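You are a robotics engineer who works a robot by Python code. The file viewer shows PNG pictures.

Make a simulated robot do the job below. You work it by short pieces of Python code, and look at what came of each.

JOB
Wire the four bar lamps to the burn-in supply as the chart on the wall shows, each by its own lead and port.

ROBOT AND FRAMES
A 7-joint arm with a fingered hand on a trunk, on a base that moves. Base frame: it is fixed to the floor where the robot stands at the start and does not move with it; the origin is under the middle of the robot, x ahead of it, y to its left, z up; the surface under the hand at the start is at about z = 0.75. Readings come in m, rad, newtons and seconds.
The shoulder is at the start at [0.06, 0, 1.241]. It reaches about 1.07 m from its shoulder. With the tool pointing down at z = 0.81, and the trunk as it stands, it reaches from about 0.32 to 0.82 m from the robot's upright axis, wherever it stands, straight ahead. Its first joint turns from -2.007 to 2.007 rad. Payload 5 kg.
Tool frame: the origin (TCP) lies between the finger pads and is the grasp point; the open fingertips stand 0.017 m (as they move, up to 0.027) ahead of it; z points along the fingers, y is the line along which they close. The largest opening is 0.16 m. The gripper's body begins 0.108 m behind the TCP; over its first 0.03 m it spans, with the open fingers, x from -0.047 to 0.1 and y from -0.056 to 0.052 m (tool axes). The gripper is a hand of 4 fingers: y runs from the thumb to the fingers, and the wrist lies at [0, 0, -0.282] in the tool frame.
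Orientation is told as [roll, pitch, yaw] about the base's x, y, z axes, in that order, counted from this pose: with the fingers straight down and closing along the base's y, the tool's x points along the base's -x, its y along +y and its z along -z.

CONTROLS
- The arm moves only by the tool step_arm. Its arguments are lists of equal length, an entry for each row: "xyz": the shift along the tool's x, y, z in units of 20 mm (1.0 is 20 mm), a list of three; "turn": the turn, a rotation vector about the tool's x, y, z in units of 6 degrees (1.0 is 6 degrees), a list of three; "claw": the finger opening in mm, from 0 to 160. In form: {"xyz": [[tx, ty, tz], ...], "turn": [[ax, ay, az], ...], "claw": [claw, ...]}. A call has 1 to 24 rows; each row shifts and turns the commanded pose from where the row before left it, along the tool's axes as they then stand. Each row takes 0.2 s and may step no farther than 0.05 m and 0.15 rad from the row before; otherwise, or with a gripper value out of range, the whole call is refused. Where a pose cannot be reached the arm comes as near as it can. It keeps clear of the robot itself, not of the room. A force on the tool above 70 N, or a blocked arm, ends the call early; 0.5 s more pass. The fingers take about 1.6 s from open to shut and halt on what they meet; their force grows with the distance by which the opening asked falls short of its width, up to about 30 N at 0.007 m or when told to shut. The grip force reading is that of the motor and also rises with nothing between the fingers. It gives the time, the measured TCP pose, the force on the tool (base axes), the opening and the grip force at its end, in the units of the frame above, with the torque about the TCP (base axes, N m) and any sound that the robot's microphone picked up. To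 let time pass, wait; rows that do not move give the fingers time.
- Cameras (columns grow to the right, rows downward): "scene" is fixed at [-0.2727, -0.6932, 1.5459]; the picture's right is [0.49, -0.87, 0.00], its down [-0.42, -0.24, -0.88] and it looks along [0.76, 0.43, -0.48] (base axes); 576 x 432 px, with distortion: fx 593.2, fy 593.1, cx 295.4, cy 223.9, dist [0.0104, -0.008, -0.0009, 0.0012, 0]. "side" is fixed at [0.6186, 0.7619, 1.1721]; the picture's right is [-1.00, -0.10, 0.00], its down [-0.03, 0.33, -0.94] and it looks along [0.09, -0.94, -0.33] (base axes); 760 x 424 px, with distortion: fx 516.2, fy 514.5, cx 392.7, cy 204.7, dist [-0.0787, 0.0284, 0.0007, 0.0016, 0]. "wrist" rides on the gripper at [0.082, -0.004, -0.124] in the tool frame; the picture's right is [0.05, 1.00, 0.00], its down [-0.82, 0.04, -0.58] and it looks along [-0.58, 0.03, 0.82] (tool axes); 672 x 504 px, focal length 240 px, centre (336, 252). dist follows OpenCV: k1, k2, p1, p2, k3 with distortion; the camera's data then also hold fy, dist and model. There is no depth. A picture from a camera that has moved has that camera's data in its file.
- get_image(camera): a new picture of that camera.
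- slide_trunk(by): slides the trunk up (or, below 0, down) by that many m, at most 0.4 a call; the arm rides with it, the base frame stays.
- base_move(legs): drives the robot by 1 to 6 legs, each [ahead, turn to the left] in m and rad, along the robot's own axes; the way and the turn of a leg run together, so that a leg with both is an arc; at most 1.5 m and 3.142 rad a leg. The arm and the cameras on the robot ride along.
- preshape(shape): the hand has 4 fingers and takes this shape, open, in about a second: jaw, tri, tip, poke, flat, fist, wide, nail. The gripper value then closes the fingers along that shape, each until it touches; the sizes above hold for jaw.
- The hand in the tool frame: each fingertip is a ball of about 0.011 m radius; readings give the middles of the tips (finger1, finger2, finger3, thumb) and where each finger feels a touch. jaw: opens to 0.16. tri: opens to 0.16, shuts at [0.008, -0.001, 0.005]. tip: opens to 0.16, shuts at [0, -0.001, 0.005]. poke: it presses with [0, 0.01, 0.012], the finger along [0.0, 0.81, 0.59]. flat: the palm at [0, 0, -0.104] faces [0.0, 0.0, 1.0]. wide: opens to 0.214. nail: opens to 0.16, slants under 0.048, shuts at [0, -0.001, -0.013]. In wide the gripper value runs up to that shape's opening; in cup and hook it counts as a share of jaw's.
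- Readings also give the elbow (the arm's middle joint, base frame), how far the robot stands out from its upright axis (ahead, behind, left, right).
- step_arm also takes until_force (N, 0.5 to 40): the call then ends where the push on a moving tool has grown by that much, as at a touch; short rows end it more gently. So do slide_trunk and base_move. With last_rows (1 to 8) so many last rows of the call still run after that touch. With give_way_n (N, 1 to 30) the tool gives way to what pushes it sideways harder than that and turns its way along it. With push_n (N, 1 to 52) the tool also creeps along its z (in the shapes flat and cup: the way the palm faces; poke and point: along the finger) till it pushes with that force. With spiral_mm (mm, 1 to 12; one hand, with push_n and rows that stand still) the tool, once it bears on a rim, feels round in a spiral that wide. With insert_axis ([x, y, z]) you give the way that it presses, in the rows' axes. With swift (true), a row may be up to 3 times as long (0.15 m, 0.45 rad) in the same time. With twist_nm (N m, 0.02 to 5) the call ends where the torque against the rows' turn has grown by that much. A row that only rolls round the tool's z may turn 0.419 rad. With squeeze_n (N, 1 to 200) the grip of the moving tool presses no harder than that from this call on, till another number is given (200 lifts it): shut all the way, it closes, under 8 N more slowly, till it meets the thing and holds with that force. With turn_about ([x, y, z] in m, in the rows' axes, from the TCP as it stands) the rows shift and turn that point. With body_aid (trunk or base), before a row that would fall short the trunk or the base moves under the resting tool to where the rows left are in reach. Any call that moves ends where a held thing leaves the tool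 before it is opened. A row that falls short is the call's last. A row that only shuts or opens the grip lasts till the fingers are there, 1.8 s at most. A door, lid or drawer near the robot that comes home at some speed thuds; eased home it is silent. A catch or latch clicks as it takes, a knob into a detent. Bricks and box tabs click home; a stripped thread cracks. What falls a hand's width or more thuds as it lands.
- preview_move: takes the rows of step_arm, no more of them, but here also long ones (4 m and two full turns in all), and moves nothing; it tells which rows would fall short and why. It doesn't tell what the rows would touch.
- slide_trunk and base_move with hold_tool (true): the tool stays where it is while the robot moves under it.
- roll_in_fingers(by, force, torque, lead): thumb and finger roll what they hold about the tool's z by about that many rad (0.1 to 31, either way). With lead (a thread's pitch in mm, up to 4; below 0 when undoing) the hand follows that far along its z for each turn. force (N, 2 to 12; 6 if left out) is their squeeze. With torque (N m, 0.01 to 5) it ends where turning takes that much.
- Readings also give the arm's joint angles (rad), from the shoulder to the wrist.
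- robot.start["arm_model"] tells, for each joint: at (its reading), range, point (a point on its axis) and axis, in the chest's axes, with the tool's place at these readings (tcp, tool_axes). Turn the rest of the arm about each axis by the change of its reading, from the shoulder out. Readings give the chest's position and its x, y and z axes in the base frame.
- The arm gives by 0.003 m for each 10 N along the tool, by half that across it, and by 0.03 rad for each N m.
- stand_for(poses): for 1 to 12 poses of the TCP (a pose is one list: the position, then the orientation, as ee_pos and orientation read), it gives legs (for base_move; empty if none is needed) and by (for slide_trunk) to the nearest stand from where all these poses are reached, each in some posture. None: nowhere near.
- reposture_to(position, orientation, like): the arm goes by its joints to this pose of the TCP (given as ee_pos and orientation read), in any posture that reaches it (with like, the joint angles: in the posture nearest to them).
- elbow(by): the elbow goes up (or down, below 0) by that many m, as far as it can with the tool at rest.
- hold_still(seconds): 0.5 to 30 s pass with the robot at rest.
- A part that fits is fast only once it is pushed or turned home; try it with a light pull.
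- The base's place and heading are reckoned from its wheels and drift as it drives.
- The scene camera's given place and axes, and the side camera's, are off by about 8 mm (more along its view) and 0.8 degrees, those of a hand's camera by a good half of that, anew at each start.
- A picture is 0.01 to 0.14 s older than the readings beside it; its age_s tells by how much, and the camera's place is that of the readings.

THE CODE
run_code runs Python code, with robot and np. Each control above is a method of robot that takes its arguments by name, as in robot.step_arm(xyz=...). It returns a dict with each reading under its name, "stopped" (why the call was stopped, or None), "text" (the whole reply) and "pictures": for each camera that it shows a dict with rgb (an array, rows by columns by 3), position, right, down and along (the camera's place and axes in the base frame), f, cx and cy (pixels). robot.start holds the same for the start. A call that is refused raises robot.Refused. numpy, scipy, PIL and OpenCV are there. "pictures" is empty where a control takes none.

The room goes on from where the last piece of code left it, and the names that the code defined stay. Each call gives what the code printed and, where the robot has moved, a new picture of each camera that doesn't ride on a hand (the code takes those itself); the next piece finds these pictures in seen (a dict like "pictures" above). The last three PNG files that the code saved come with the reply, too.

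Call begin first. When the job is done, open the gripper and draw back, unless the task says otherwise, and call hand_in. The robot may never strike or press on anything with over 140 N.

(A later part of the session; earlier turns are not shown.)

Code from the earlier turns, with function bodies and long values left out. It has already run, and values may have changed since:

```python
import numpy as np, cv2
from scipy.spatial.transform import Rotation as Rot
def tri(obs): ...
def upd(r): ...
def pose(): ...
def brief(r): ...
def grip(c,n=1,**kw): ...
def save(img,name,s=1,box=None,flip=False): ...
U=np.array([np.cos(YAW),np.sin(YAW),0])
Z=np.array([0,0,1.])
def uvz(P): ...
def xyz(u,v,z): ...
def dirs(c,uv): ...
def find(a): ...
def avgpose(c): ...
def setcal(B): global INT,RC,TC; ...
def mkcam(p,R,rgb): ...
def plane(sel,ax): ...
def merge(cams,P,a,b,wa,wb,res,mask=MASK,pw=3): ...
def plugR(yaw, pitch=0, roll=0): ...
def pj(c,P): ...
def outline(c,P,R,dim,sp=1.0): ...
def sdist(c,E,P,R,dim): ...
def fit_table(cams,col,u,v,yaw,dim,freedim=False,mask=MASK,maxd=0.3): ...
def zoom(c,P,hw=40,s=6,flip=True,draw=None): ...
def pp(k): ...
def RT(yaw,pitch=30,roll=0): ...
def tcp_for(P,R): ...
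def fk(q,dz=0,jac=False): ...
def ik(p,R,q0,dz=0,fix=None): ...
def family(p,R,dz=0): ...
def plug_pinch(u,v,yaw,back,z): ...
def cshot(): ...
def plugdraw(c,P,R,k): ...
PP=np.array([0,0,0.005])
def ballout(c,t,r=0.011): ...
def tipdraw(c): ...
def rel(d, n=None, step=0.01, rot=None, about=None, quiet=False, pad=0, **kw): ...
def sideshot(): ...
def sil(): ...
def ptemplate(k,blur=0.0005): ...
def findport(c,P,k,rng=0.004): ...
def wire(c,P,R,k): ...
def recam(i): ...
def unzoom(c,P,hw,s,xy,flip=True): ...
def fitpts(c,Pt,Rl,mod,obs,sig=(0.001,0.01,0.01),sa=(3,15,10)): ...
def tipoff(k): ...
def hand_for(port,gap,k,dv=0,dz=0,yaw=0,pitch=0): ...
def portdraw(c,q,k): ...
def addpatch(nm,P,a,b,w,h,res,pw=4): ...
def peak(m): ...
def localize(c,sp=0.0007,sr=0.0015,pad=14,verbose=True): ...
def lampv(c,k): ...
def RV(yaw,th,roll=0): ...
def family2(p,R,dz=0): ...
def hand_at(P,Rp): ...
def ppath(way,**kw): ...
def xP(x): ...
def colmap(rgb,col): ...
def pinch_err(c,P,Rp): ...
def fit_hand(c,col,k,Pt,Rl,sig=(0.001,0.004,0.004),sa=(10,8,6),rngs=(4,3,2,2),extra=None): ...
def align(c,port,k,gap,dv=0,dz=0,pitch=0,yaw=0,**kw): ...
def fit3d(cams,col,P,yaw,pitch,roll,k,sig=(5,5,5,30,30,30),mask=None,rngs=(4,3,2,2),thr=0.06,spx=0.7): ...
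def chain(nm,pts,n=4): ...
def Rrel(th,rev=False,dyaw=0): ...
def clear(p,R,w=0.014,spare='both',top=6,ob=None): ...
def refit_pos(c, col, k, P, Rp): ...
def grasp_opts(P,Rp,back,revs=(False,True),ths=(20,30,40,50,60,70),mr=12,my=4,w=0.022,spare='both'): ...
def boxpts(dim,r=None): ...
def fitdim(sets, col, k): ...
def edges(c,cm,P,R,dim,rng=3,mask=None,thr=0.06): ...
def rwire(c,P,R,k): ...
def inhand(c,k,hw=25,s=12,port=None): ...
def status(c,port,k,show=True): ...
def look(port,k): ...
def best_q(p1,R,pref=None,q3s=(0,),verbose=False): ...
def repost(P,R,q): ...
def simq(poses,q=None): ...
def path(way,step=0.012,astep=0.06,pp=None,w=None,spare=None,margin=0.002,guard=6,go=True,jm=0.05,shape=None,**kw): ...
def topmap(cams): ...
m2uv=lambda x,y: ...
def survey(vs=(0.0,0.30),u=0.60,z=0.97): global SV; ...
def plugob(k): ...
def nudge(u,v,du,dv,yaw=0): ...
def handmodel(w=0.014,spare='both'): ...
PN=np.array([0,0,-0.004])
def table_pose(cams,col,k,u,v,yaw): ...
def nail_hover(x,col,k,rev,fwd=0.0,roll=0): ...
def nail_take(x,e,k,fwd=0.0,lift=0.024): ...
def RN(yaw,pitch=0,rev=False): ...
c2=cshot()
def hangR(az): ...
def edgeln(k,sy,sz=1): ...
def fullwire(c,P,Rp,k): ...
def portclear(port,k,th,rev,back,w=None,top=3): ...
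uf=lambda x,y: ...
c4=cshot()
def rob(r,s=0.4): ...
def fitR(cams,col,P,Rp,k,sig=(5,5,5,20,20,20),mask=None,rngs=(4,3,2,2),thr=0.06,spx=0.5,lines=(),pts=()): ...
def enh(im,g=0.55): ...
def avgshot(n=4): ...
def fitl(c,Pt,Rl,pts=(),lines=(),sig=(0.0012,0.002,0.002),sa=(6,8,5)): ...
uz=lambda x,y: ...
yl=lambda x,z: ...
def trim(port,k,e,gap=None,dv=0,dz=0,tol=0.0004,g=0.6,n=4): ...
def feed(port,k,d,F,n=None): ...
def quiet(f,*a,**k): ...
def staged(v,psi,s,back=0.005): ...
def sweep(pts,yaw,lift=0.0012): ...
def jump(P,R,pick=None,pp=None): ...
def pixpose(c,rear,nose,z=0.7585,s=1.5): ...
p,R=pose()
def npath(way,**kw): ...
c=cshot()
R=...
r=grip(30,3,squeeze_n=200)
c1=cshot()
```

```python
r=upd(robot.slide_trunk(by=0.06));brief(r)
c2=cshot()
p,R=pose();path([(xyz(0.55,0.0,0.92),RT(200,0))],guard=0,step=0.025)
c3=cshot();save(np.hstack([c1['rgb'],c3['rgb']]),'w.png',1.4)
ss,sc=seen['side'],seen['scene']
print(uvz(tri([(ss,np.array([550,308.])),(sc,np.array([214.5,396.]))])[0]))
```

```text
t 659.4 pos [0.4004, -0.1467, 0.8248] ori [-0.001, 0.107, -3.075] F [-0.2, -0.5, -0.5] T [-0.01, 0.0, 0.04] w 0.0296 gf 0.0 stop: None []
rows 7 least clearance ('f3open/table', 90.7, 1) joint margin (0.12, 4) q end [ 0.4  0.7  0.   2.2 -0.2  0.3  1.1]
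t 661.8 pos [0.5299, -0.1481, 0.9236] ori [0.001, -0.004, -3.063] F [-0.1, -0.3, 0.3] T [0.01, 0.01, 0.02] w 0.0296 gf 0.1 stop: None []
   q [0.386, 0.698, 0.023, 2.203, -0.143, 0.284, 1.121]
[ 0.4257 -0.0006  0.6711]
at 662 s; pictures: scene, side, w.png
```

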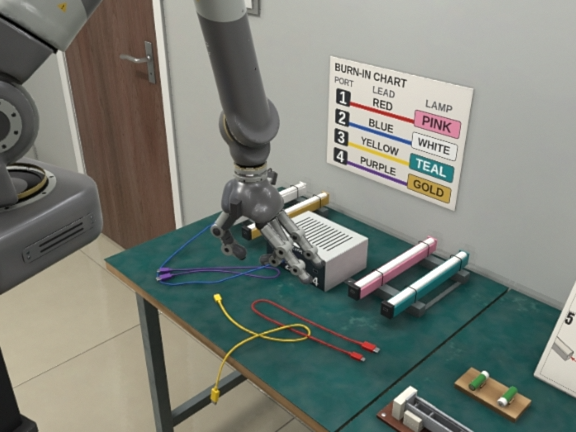

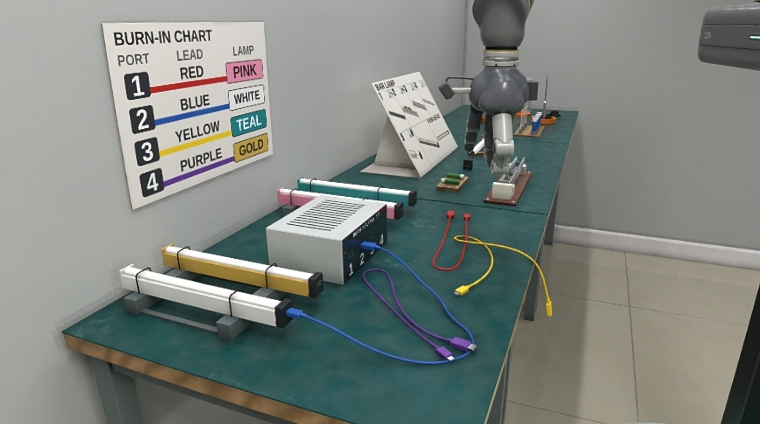

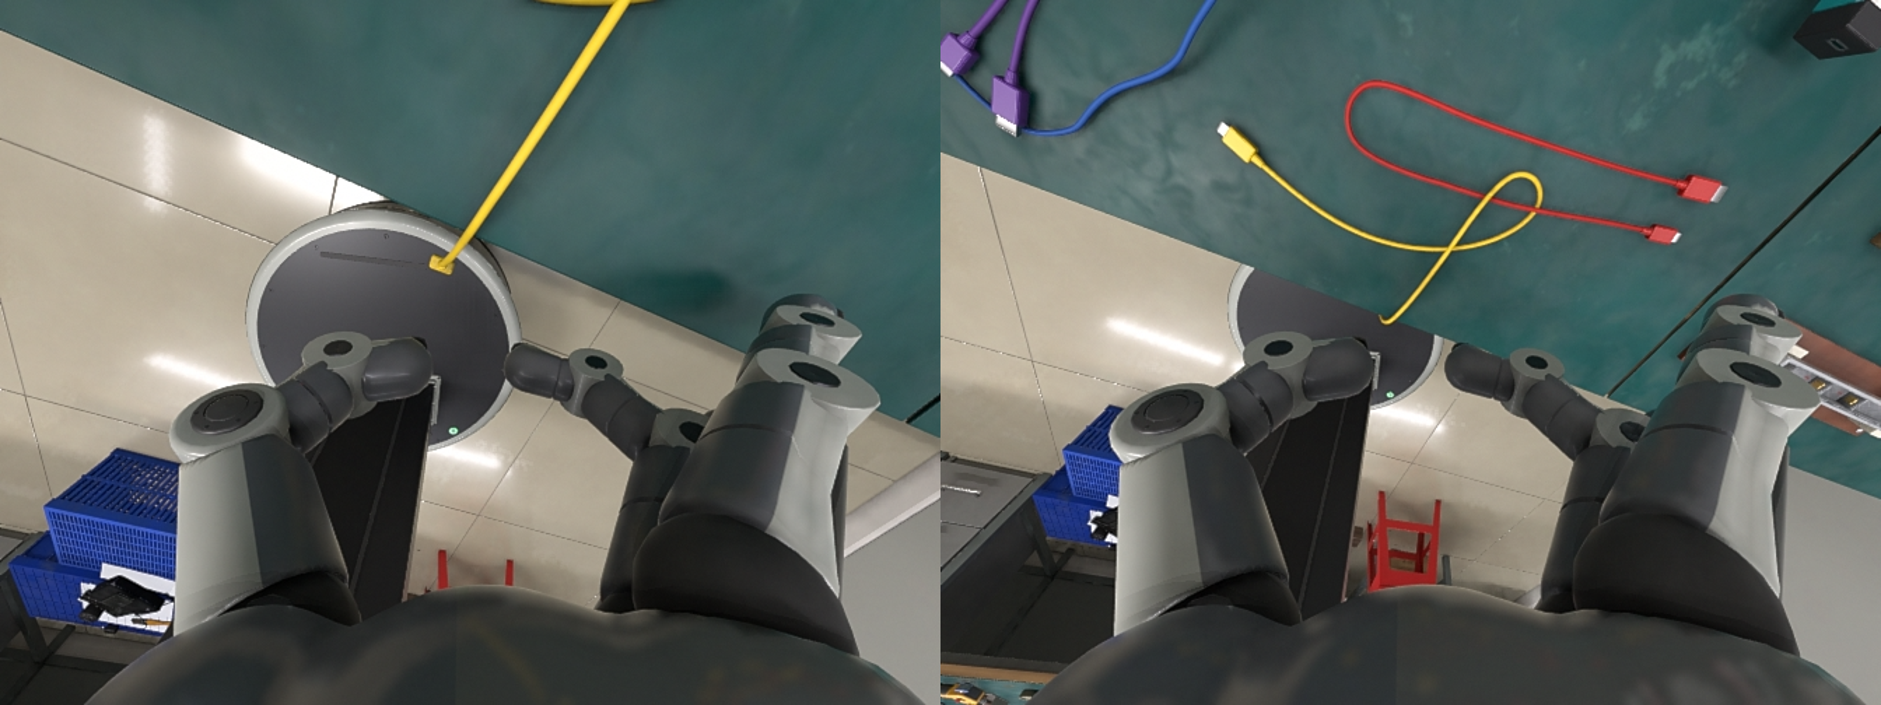

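```python
upd(robot.preshape(shape='tip'));grip(5,squeeze_n=200)
jump(xyz(0.65,-0.17,0.92),RT(10,0))
sweep([(0.655,-0.183),(0.612,-0.188)],10)
path([(xyz(0.70,-0.183,0.83),RT(10,0))],guard=0,step=0.025)
sweep([(0.70,-0.183),(0.673,-0.187)],10)
path([(xyz(0.66,-0.17,0.90),RT(10,0))],guard=0,step=0.025)
c=localize(cshot());save(c['rgb'],'w.png',1.5)
```

```text
postures [[0.7, 0.9, 0.0, 1.8, -0.2, 0.6, -2.3]]
t 672.2 pos [0.5808, -0.3382, 0.9255] ori [-0.001, 0.0, -0.102] F [-0.3, -0.3, -0.4] T [0.01, 0.0, 0.0] w 0.0057 gf 0.2 stop: None []
q [0.688, 0.862, 0.03, 1.761, -0.202, 0.602, -2.253]
rows 7 least clearance ('tnail/table', 35.5, 7) joint margin (0.76, 7) q end [ 0.7  1.1  0.   1.6 -0.2  0.5 -2.2]
t 677.5 pos [0.583, -0.3514, 0.8045] ori [-0.001, 0.001, -0.093] F [0.1, -0.4, -0.6] T [-0.01, 0.02, 0.0] w 0.0057 gf 0.1 stop: None []
   q [0.7, 1.143, 0.026, 1.595, -0.183, 0.471, -2.231]
rows 2 least clearance ('tnail/table', 7.5, 2) joint margin (0.78, 7) q end [ 0.7  1.2  0.   1.6 -0.2  0.4 -2.2]
t 678.9 pos [0.5809, -0.3528, 0.7766] ori [0.0, 0.002, -0.101] F [-0.1, -0.6, -0.2] T [0.03, 0.0, 0.02] w 0.0057 gf 0.0 stop: None []
   q [0.702, 1.204, 0.026, 1.555, -0.18, 0.447, -2.215]
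touch z 0.7686 ['touch: [-, -, -, [-0.0005, -0.0161, 0.0182]]']
rows 4 least clearance ('thumb/teal', 48.2, 4) joint margin (0.78, 7) q end [ 0.7  1.1  0.   1.5 -0.2  0.6 -2.2]
t 685.5 pos [0.6267, -0.3659, 0.8358] ori [0.009, 0.003, -0.093] F [-0.3, -0.1, -0.1] T [0.02, 0.01, -0.02] w 0.0066 gf 0.1 stop: None []
   q [0.689, 1.131, 0.051, 1.47, -0.237, 0.637, -2.246]
rows 2 least clearance ('tnail/table', 35.5, 2) joint margin (0.77, 7) q end [ 0.7  1.2  0.   1.4 -0.2  0.6 -2.2]
t 687.1 pos [0.6253, -0.3654, 0.8036] ori [0.002, -0.004, -0.101] F [-0.5, 0.2, -0.4] T [-0.01, -0.02, -0.02] w 0.0066 gf 0.1 stop: None []
   q [0.686, 1.196, 0.047, 1.442, -0.232, 0.583, -2.217]
rows 2 least clearance ('tnail/table', 7.5, 2) joint margin (0.79, 7) q end [ 0.7  1.3  0.   1.4 -0.2  0.6 -2.2]
t 688.7 pos [0.6243, -0.365, 0.7777] ori [-0.003, 0.0, -0.102] F [-0.2, -0.3, 0.7] T [0.0, 0.0, 0.02] w 0.0066 gf 0.0 stop: None []
   q [0.679, 1.255, 0.04, 1.398, -0.236, 0.565, -2.201]
touch z 0.7696 ['touch: [-, -, -, [0.0003, -0.017, 0.0191]]']
rows 4 least clearance ('tnail/table', 79.9, 1) joint margin (0.8, 7) q end [ 0.7  0.9  0.1  1.7 -0.3  0.6 -2.2]
t 694.6 pos [0.5882, -0.3439, 0.9053] ori [-0.005, -0.001, -0.094] F [-0.3, 0.0, 0.6] T [0.03, -0.02, 0.01] w 0.0045 gf 0.0 stop: None []
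   q [0.712, 0.913, 0.068, 1.717, -0.269, 0.592, -2.201]
loc ['d2', 'd3', 'd4', 't'] shift uvz [0.07 0.21 0.46] rms px 0.08
at 695 s; pictures: scene, side, w.png
```

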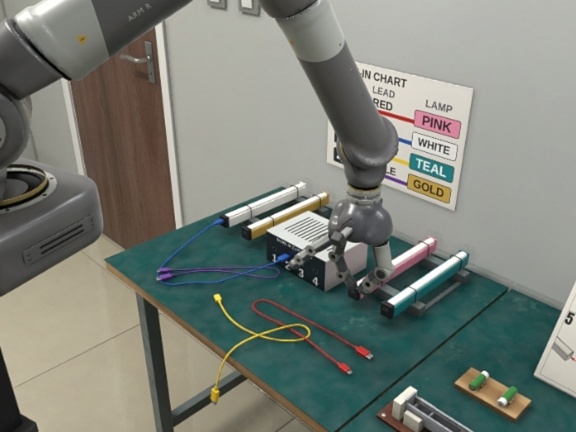

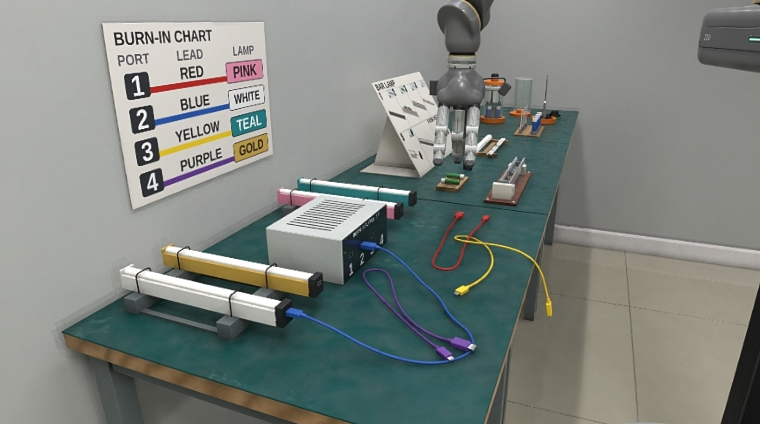

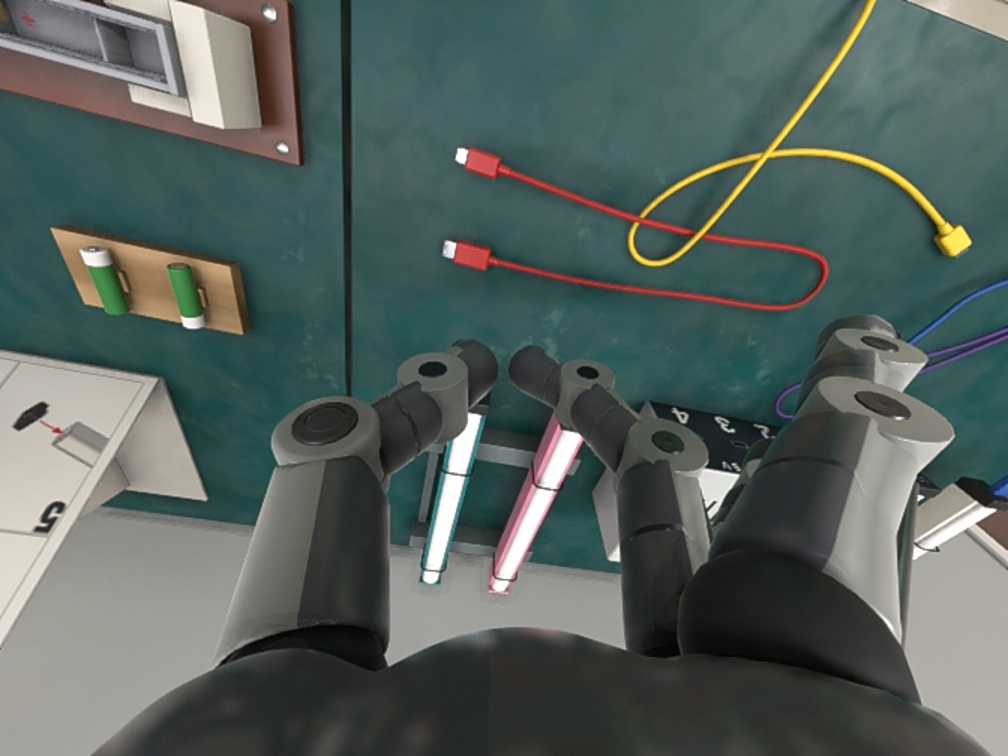

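```python
xrA=table_pose([c],'red','A',*pixpose(c,(489,259),(456,252)));xrC=table_pose([c],'red','C',*pixpose(c,(498,166),(468,158)))
path([(xyz(0.62,-0.17,1.08),RT(10,0))],guard=0,step=0.035)
r=upd(robot.slide_trunk(by=-0.15))
upd(robot.preshape(shape='nail'));grip(23,squeeze_n=200)
P=xP(xrA)[0];R=RN(xrA[3],0,True)
print(clear(P-R@PN,R,0.023,'both',10))
jump(P+Z*0.16,R,pp=PN,pick=lambda q:abs(q[6]-2.3))
x,e=nail_hover(xrA,'red','A',True)
```

```text
red A [ 658.5 -198.4  754.3  -92.2   -0.    -0. ] px shifts [0. 0.] [114] med 0.08
red C [ 597.2 -202.3  753.8  -94.     0.    -0.1] px shifts [-0.   0.1] [108] med 0.25
rows 6 least clearance ('', 99, 0) joint margin (0.67, 7) q end [ 0.8  0.5  0.1  1.9 -0.3  0.9 -2.3]
t 696.7 pos [0.5508, -0.3302, 1.0878] ori [-0.001, -0.002, -0.099] F [-0.2, -0.6, -0.4] T [0.05, 0.02, -0.01] w 0.0045 gf 0.0 stop: None []
   q [0.763, 0.497, 0.093, 1.881, -0.295, 0.887, -2.342]
[('f1in/table', -15.2), ('f3in/table', -15.2), ('tnail/table', 0.3), ('fnail/table', 0.3), ('thumb/table', 1.5), ('f2/table', 1.8), ('f1open/table', 3.8), ('f3open/table', 3.8), ('thumb/teal', 15.4), ('palm/teal', 72.7)]
postures [[0.7, 0.6, 0.0, 1.7, -0.2, 0.9, 2.5]]
t 711.4 pos [0.5811, -0.3681, 0.9106] ori [-0.003, 0.0, 1.262] F [-0.2, -0.6, -0.1] T [0.04, 0.02, -0.02] w 0.023 gf 0.1 stop: None []
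q [0.71, 0.635, 0.007, 1.721, -0.244, 0.913, 2.506]
rows 4 least clearance ('thumb/teal', 36.5, 4) joint margin (0.43, 7) q end [ 0.7  0.8  0.   1.7 -0.2  0.7  2.6]
t 712.9 pos [0.5768, -0.3674, 0.7993] ori [0.003, -0.001, 1.255] F [0.4, -0.8, 0.2] T [-0.04, -0.01, 0.03] w 0.023 gf 0.0 stop: None []
   q [0.719, 0.838, 0.016, 1.71, -0.195, 0.693, 2.583]
rows 3 least clearance ('tnail/table', 16.3, 3) joint margin (0.4, 7) q end [ 0.7  0.9  0.   1.7 -0.2  0.6  2.6]
t 714.7 pos [0.5827, -0.3702, 0.766] ori [0.0, 0.002, 1.261] F [-0.5, -0.5, 0.4] T [0.04, -0.01, -0.01] w 0.023 gf 0.0 stop: None []
   q [0.707, 0.911, 0.007, 1.677, -0.176, 0.641, 2.594]
red A [ 657.9 -198.2  754.3  -91.3   -0.    -0. ] px shifts [0.  0.1] [142] med 0.17
pinch rel plug [ 1.6  2.6 15.8] tips y [ 0.0223 -0.0245]
at 715 s; pictures: scene, side, a.png
```

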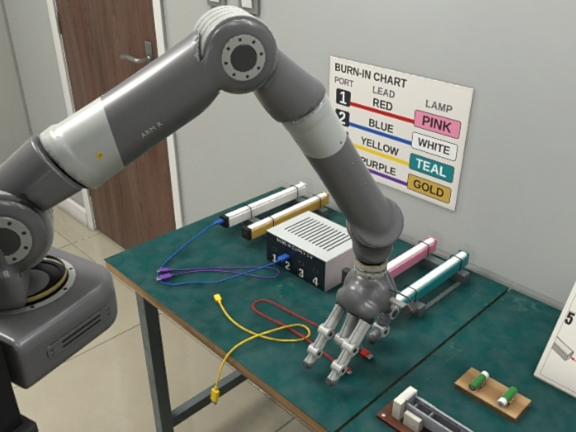

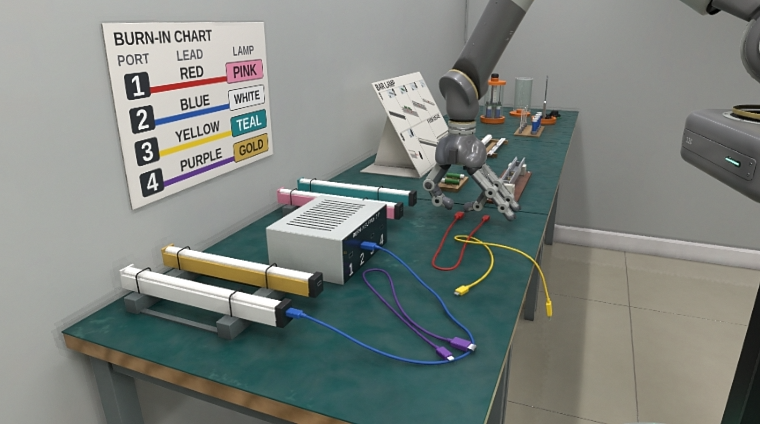

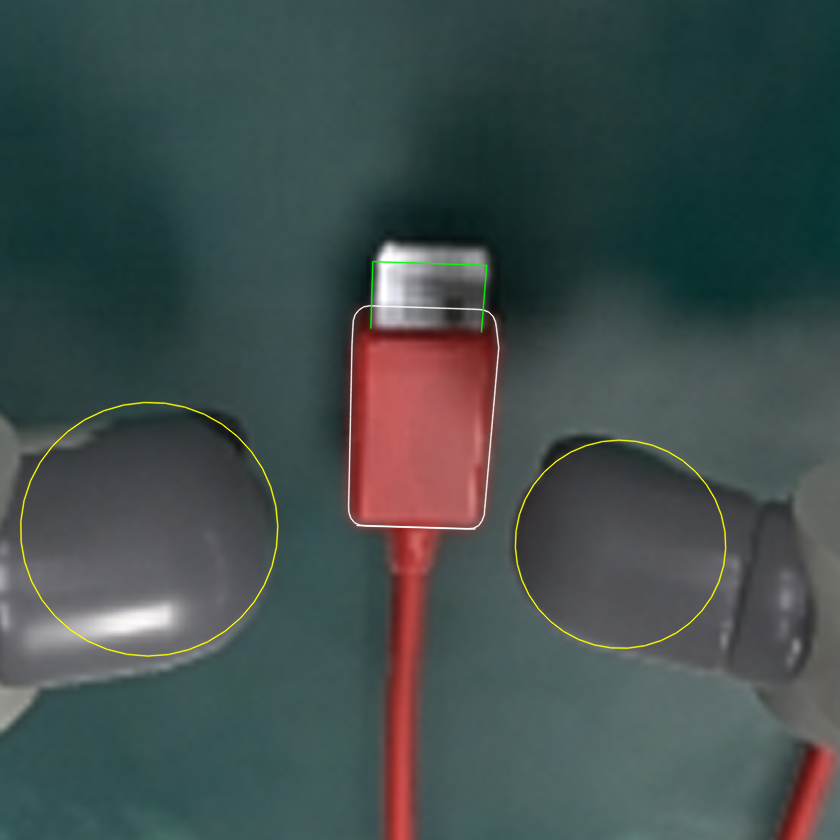

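```python
c=nail_take(x,e,'A')
npath([((0.665,-0.195,0.81),-88),((0.71,-0.13,0.865),-60),((0.745,-0.03,0.895),-25),((0.755,0.09,0.905),10)],rev=True,step=0.015,astep=0.08,guard=0)
```

```text
t 718.2 pos [0.5819, -0.3655, 0.7476] ori [0.0, 0.002, 1.261] F [-1.0, 0.6, 1.8] T [0.0, -0.01, 0.02] w 0.023 gf 0.0 stop: stopped in row 8: the force on the tool changed by as much as was asked; the commanded pose now lies on the row's line, as far along as the tool got ['touch: [-, [-0.0009, 0.0187, -0.0015], -, -]', "stopped in row 8: the force on the tool changed by as much as was asked; the commanded pose now lies on the row's line, as far along as the tool got"]
t 719.5 pos [0.5819, -0.3654, 0.7474] ori [0.007, 0.002, 1.261] F [-2.3, 1.0, 4.2] T [0.13, 0.45, -0.01] w 0.0126 gf 4.7 stop: None ['touch: [[0.03, 0.1178, 0.0], [0.0004, 0.0066, -0.0112], [-0.03, 0.1179, -0.0014], [0.0, -0.009, -0.0114]]']
t 720.6 pos [0.5829, -0.3651, 0.7713] ori [0.0, 0.0, 1.261] F [0.5, -0.1, -1.1] T [0.02, 0.01, 0.01] w 0.0111 gf 5.4 stop: None ['touch: [-, [-0.0002, 0.0074, -0.0112], -, [0.0005, -0.0098, -0.0099]]']
t 721.1 pos [0.5827, -0.3651, 0.7711] ori [0.001, 0.0, 1.261] F [-0.2, -0.2, 0.2] T [-0.02, 0.01, 0.03] w 0.0111 gf 4.8 stop: None ['mean force: [0.09, 0.03, -0.47]', 'touch: [-, [0.0005, 0.0068, -0.0106], -, [-0.0002, -0.0079, -0.0098]]']
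rows 27 least clearance ('f1in/table', 16.8, 1) joint margin (0.44, 7) q end [ 0.5  0.8  0.4  1.5 -0.6  1.   1.5]
t 727.4 pos [0.7512, -0.1165, 0.9004] ori [0.004, 0.003, 3.047] F [-0.1, 0.6, 0.3] T [0.04, -0.02, -0.01] w 0.011 gf 4.9 stop: None ['touch: [-, [0.0002, 0.007, -0.0113], -, [-0.0003, -0.0091, -0.0108]]']
   q [0.464, 0.785, 0.398, 1.546, -0.644, 1.03, 1.45]
at 727 s; pictures: scene, side, b.png
```

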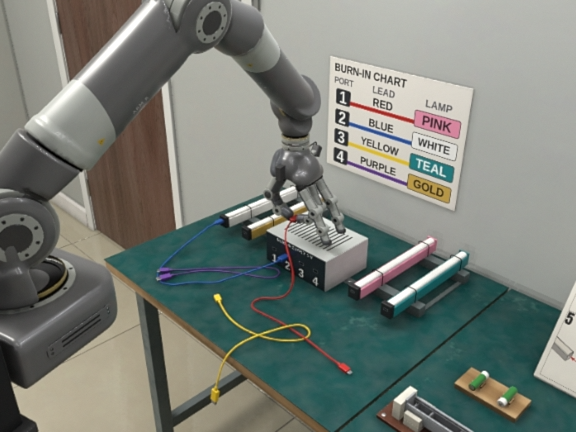

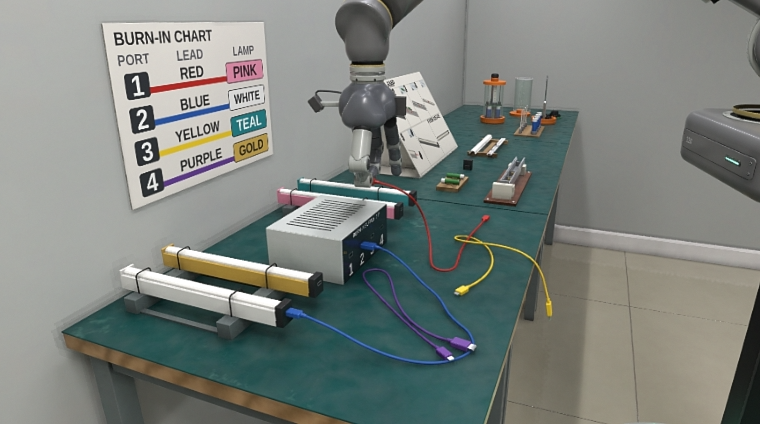

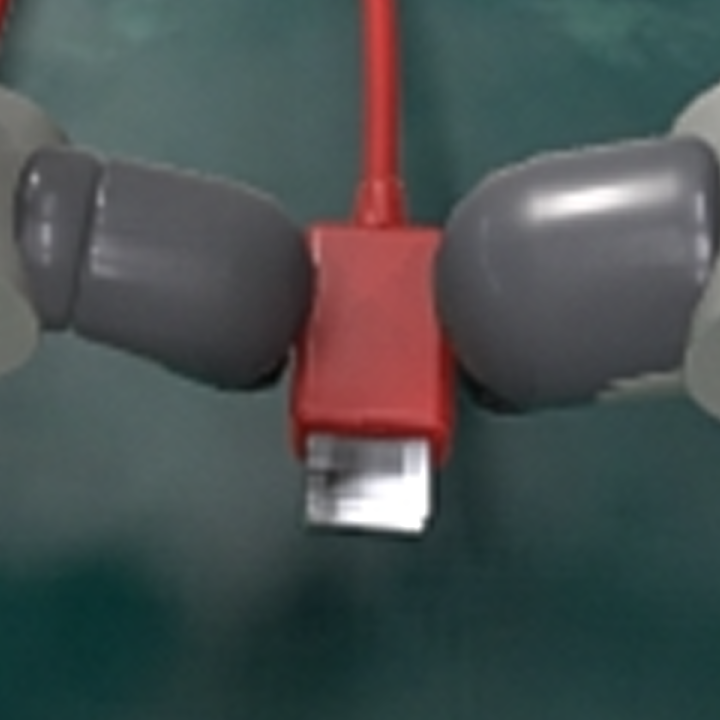

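```python
npath([((0.76,0.20,0.89),45),((0.785,0.28,0.865),62),((0.795,0.312,0.85),66)],rev=True,step=0.015,astep=0.08,guard=0)
c=cshot();save(c['rgb'],'w.png',1.5)
```

```text
rows 17 least clearance ('f3in/supply', 13.7, 14) joint margin (1.02, 4) q end [ 0.1  1.1  0.5  1.1 -0.9  1.2  0.7]
t 731.3 pos [0.8491, 0.0868, 0.8468] ori [-0.001, 0.002, -2.26] F [-0.9, 0.3, -0.5] T [0.05, -0.01, 0.01] w 0.011 gf 5.6 stop: None ['touch: [-, [0.0004, 0.0069, -0.0115], -, [0.0009, -0.0084, -0.0101]]']
   q [0.15, 1.124, 0.539, 1.101, -0.901, 1.237, 0.747]
at 732 s; pictures: scene, side, w.png
```

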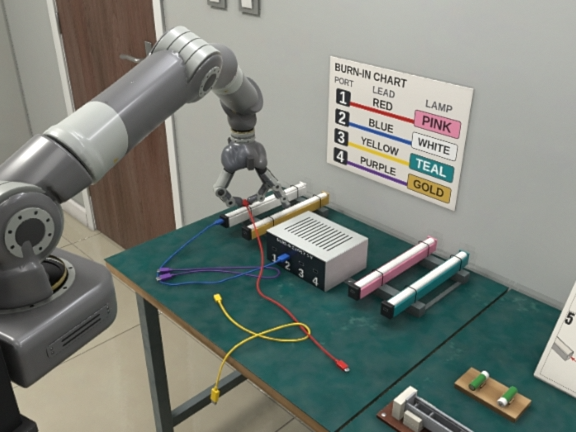

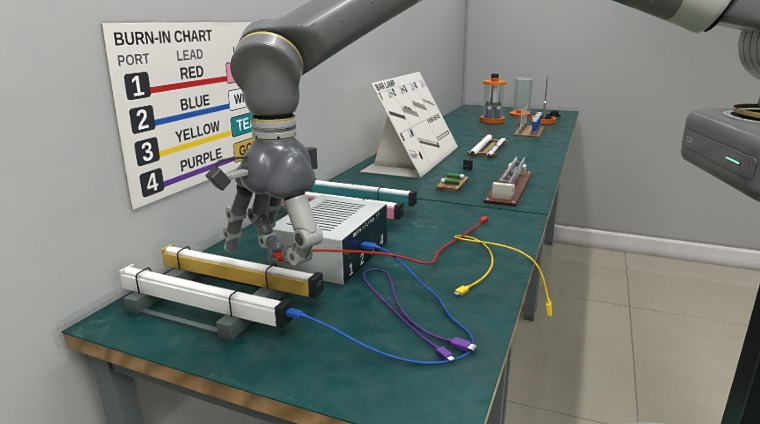

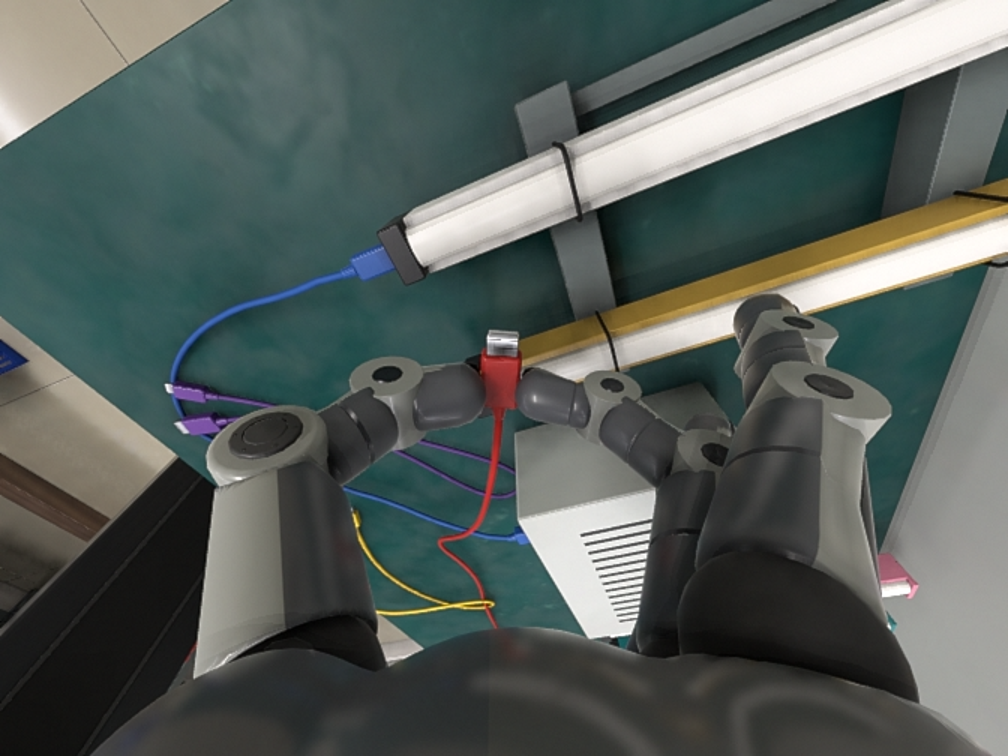

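```python
for ro in (0,-8,-12,-16):
    for z in (0.815,0.805):
        R=plugR(68,-10,ro)@Rrel(0,True);print(ro,z,clear(xyz(0.80,0.323,z)-R@PN,R,0.024,'both',3),clear(xyz(0.80,0.323,z)-R@PN,R,0.011,'in',2))
```

```text
0 0.815 [('f3in/gold', -6.6), ('thumb/white', 10.5), ('f1open/gold', 10.8)] [('f3in/gold', -6.6), ('thumb/white', 11.6)]
0 0.805 [('f3in/gold', -9.2), ('thumb/white', 2.1), ('f3open/gold', 5.2)] [('f3in/gold', -9.2), ('thumb/white', 2.9)]
-8 0.815 [('thumb/white', 5.5), ('f3in/gold', 5.8), ('thumb/white_plug', 15.4)] [('f3in/gold', 5.8), ('thumb/white', 6.3)]
-8 0.805 [('f3in/gold', -4.2), ('thumb/white', -2.0), ('thumb/white_plug', 7.1)] [('f3in/gold', -4.2), ('thumb/white', -1.6)]
-12 0.815 [('thumb/white', 3.0), ('f3in/gold', 12.2), ('thumb/white_plug', 12.4)] [('thumb/white', 3.7), ('f3in/gold', 12.2)]
-12 0.805 [('thumb/white', -2.9), ('f3in/gold', 2.2), ('thumb/white_plug', 4.8)] [('thumb/white', -3.0), ('f3in/gold', 2.2)]
-16 0.815 [('thumb/white', 0.8), ('thumb/white_plug', 9.7), ('thumb/white_boot', 12.4)] [('thumb/white', 1.4), ('thumb/white_plug', 12.4)]
-16 0.805 [('thumb/white', -2.6), ('thumb/white_plug', 3.2), ('thumb/white_boot', 6.4)] [('thumb/white', -3.4), ('thumb/white_plug', 5.8)]
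at 732 s; pictures: none, as the robot has not moved
```

```python
R=plugR(68,-10,-9)@Rrel(0,True)
path([(xyz(0.80,0.321,0.816),R)],pp=PN,guard=3,step=0.01)
c0=cshot()
r=grip(26,3,squeeze_n=200);brief(r)
c1=cshot()
p,R=pose();path([(p+R@PP+Z*0.04,R)],guard=3,step=0.02)
c2=cshot();save(np.hstack([c1['rgb'],c2['rgb']]),'w.png',1.4)
```

```text
rows 5 least clearance ('thumb/white', 7.5, 5) joint margin (0.95, 4) q end [-0.   1.2  0.4  1.  -1.   1.3  0.8]
t 733.6 pos [0.8557, 0.0938, 0.8126] ori [0.158, -0.178, -2.234] F [0.0, -0.3, -0.4] T [-0.02, -0.03, 0.0] w 0.011 gf 5.3 stop: None ['touch: [-, [0.0003, 0.007, -0.0106], -, [0.0002, -0.0094, -0.01]]']
   q [-0.042, 1.201, 0.384, 0.993, -1.038, 1.309, 0.822]
t 736.1 pos [0.8556, 0.0935, 0.813] ori [0.158, -0.177, -2.234] F [0.4, 0.8, -0.2] T [0.02, 0.01, -0.03] w 0.0256 gf 0.0 stop: None ['mean force: [0.06, 0.08, -0.13]']
rows 3 least clearance ('thumb/white', 18.9, 1) joint margin (0.96, 4) q end [-0.   1.1  0.4  1.  -1.   1.4  0.8]
t 738.7 pos [0.8552, 0.0938, 0.8526] ori [0.158, -0.177, -2.234] F [0.8, 0.3, -0.1] T [0.01, 0.02, 0.02] w 0.0256 gf 0.1 stop: None []
   q [-0.044, 1.138, 0.38, 1.007, -1.025, 1.36, 0.784]
at 739 s; pictures: scene, side, w.png
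```

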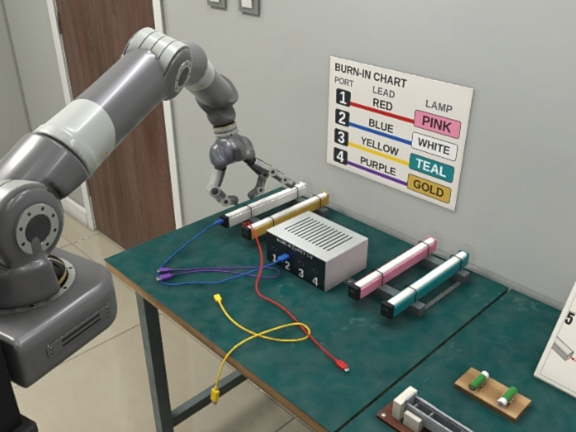

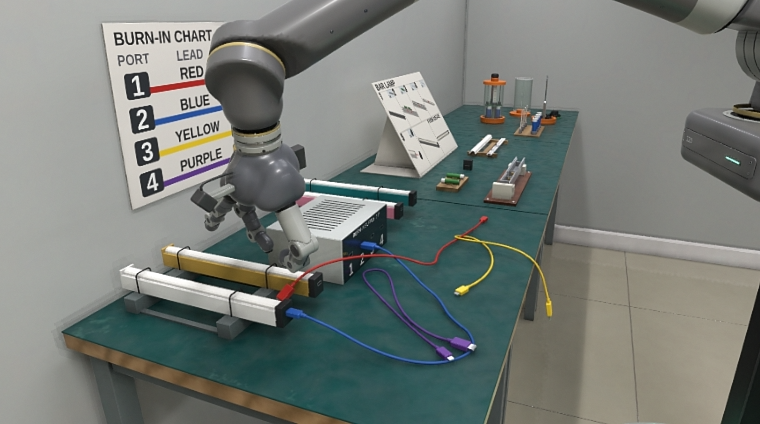

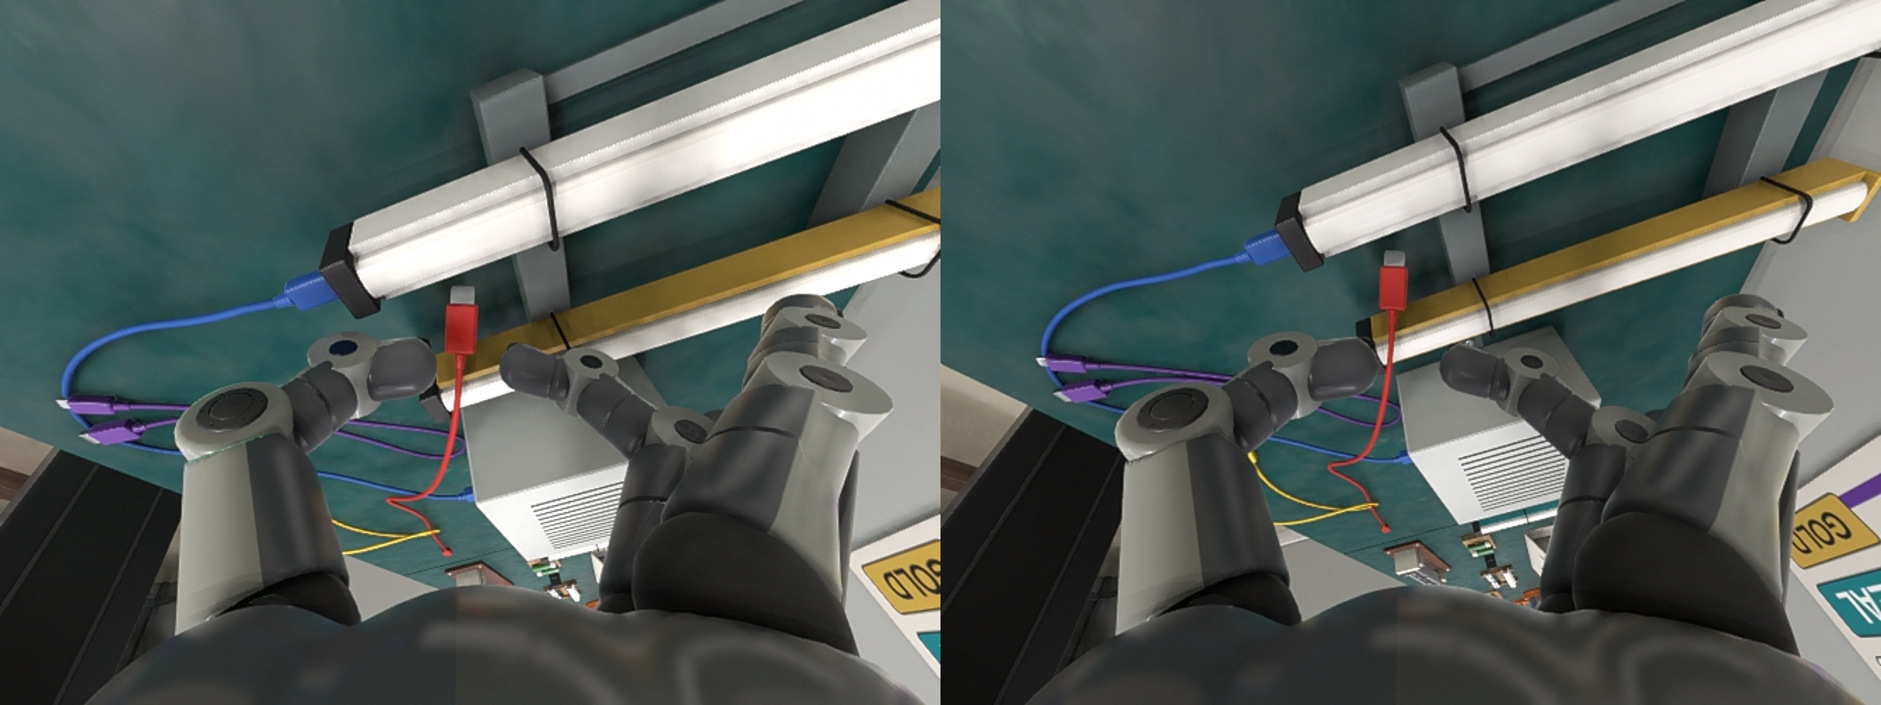

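```python
p,R=pose();path([(p+R@PP+Z*0.02-U*0.07,R)],guard=0,step=0.025)
c3=cshot()
def blob(c,col,P,hw=30,thr=0.16):
    q=pj(c,P)[0];cm=colmap(c['rgb'],col);m=(cm>thr).astype('u1');k=max(3,int(round(0.0062*c['f']/((P-c['position'])@c['along']))))
    m=cv2.morphologyEx(m,cv2.MORPH_OPEN,cv2.getStructuringElement(cv2.MORPH_ELLIPSE,(k,k)));n,l,st,ce=cv2.connectedComponentsWithStats(m)
    i=1+np.argmin(np.linalg.norm(ce[1:]-q,axis=1));return ce[i]
def measure(cams,col,k,P,Rp,flips=None,**kw):
    P,res=tri([(c_,blob(c_,col,P)) for c_ in cams]);print('tri',uvz(P).round(4),res)
    P,Rp=fitR(cams,col,P,Rp,k,rngs=(5,3,2,2),**kw)
    print('yaw,pitch(down),roll',Rot.from_matrix(plugR(0).T@Rp).as_euler('ZYX',degrees=True).round(1))
    n=len(cams);s=min(8,1900//(64*n))
    save(np.vstack([np.hstack([zoom(c_,P,32,s,flip=False,draw=fullwire(c_,P,Rp,k) if d else None) for c_ in cams]) for d in (1,0)]),'a.png');return P,Rp
P,Rp=measure([c1,c2,c3],'red','A',xyz(0.795,0.317,0.79),plugR(66,-38,-5))
G=grasp_opts(P,Rp,0.007,revs=(False,),ths=(40,45,50,55),mr=10,w=0.022)
for th in (40,45,50,55): print(th,portclear('p1','A',th,False,0.007))
```

```text
rows 3 least clearance ('tnail/white', 50.4, 1) joint margin (1.09, 4) q end [-0.   1.   0.4  1.3 -1.   1.2  1. ]
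t 740.3 pos [0.7878, 0.1109, 0.8732] ori [0.16, -0.177, -2.232] F [-0.2, 0.8, -0.5] T [-0.02, -0.02, 0.0] w 0.0256 gf 0.1 stop: None []
   q [-0.01, 0.949, 0.428, 1.347, -1.019, 1.243, 0.972]
tri [0.7951 0.3115 0.7908] [array([0.2, 0.9]), array([ 0.2, -0.7]), array([-0.4, -0.1])]
red A d [ 0.3  1.2 -0.6  2.7 -5.4 -2.5] px [-0.2 -0.4 -0.1  0.3  0.3  0.1] [139, 122, 155] cost 16.3 uvz [795.3 312.7 790.3] axes x [ 0.38  0.76 -0.54] z [0.18 0.51 0.84]
yaw,pitch(down),roll [63.4 32.4 -3.8]
rev False th 40 ('f3in/white_boot', 2.2) dr -10.0 dy 4 wrist r 0.70 [0.74 0.29 1.08]
rev False th 45 ('thumb/gold', 0.9) dr -10.0 dy 4 wrist r 0.69 [0.73 0.26 1.07]
rev False th 50 ('thumb/gold', -0.6) dr -10.0 dy 0 wrist r 0.67 [0.71 0.25 1.06]
rev False th 55 ('thumb/gold', -2.0) dr -10.0 dy 0 wrist r 0.65 [0.71 0.22 1.05]
40 [('f3in/gold', -5.1), ('thumb/p2_boot', 2.7), ('thumb/p2_plug', 3.4)]
45 [('f3in/gold', -2.9), ('thumb/p2_boot', 1.5), ('thumb/p2_plug', 3.2)]
50 [('f3in/gold', -0.8), ('thumb/p2_boot', 0.3), ('thumb/p2_plug', 3.1)]
55 [('thumb/p2_boot', -0.8), ('f3in/gold', 1.2), ('thumb/p2_plug', 3.0)]
at 741 s; pictures: scene, side, a.png
```

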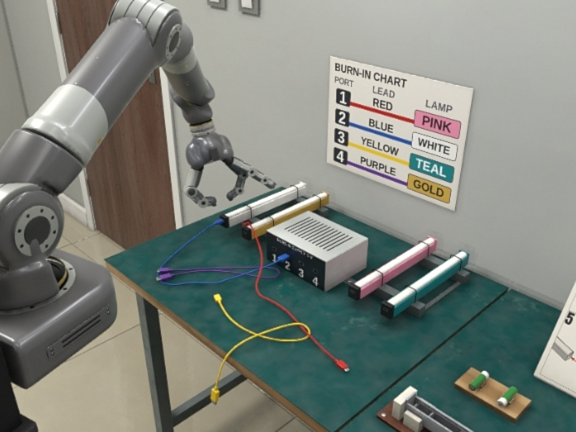

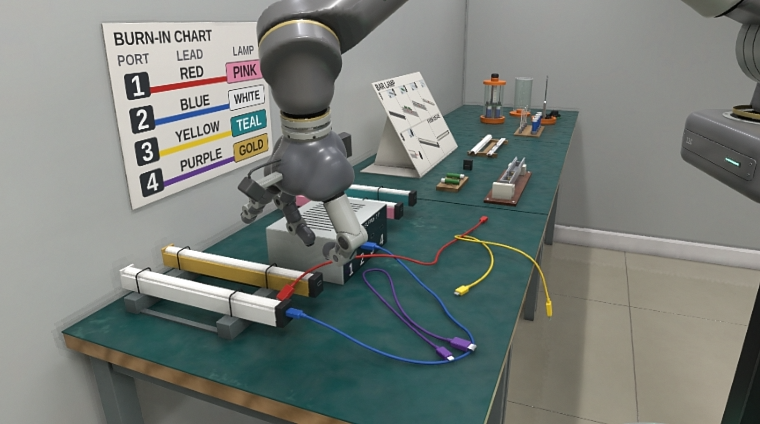

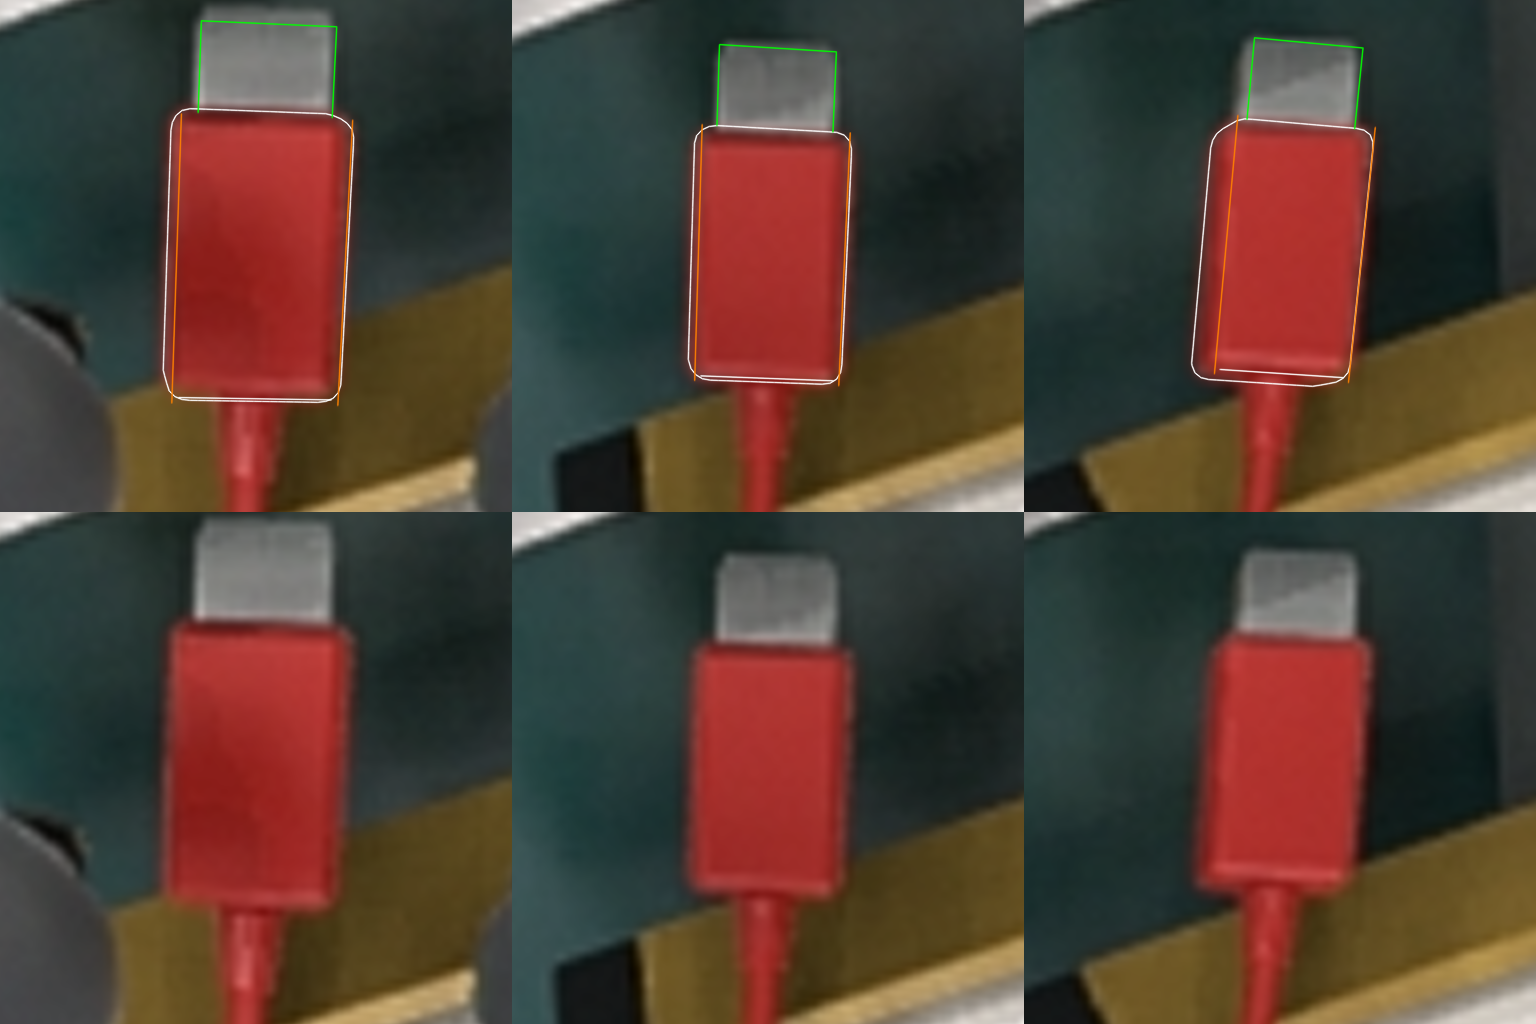

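```python
p,R=pose();path([(xyz(0.72,0.29,0.94),R)],guard=0,step=0.03)
upd(robot.preshape(shape='tip'));grip(23,squeeze_n=200)
Rg=Rp@Rot.from_euler('xz',[-8,3],degrees=True).as_matrix()@Rrel(50,False);Pg=P-Rp[:,0]*0.0065
print(clear(Pg-Rg@PP,Rg,0.022,'both',6))
jump(Pg-Rg[:,2]*0.13,Rg)
path([(Pg-Rg[:,2]*0.035,Rg)],guard=4,step=0.02)
c4=localize(cshot())
P,Rp=fitR([c1,c2,c3,c4],'red',P,Rp,'A',rngs=(4,3,2,2),spx=0.7)
print('mismatch',Rot.from_matrix(Rp.T@c4['R']@Rrel(50).T).as_euler('xyz',degrees=True))
P4=refit_pos(c4,'red','A',P,Rp)
save(np.hstack([zoom(c4,P,50,6,flip=False,draw=fullwire(c4,P4,Rp,'A')+tipdraw(c4)),zoom(c4,P,50,6,flip=False)]),'a.png',1);save(c4['rgb'],'w.png',1.5)
```

```text
rows 3 least clearance ('fnail/gold', 94.2, 1) joint margin (1.11, 2) q end [ 0.1  0.8  0.5  1.4 -1.   1.3  0.9]
t 741.9 pos [0.7726, 0.0869, 0.9431] ori [0.156, -0.175, -2.233] F [-1.0, 0.3, -0.5] T [0.0, 0.05, -0.01] w 0.0256 gf 0.2 stop: None []
   q [0.045, 0.794, 0.44, 1.436, -0.976, 1.295, 0.888]
[('thumb/gold', -4.9), ('f3in/white_boot', 2.7), ('tnail/gold', 8.2), ('f1in/table', 8.4), ('f3in/white_plug', 11.7), ('f2/gold', 16.5)]
postures [[-0.0, 0.7, 0.0, 1.7, -2.7, -0.6, 0.5], [-0.0, 0.7, 0.0, 1.7, 0.2, 0.6, -3.0]]
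Traceback (most recent call last):
  File "code132", line 5, in <module>
    jump(Pg-Rg[:,2]*0.13,Rg)
    ~~~~^^^^^^^^^^^^^^^^^^^^
  File "code115", line 8, in jump
    return repost(P-R@pp+R@PP,R,q)
  File "code71", line 16, in repost
    p1=P-R@PP;r=upd(robot.reposture_to(position=p1.tolist(),orientation=R2o(R).tolist(),like=list(map(float,q))));brief(r);print('q',r['joint angles']);return r
                    ~~~~~~~~~~~~~~~~~~^^^^^^^^^^^^^^^^^^^^^^^^^^^^^^^^^^^^^^^^^^^^^^^^^^^^^^^^^^^^^^^^^^^^^^^^^^
Refused: it found no way there; nothing moved
at 746 s; pictures: scene, side
```

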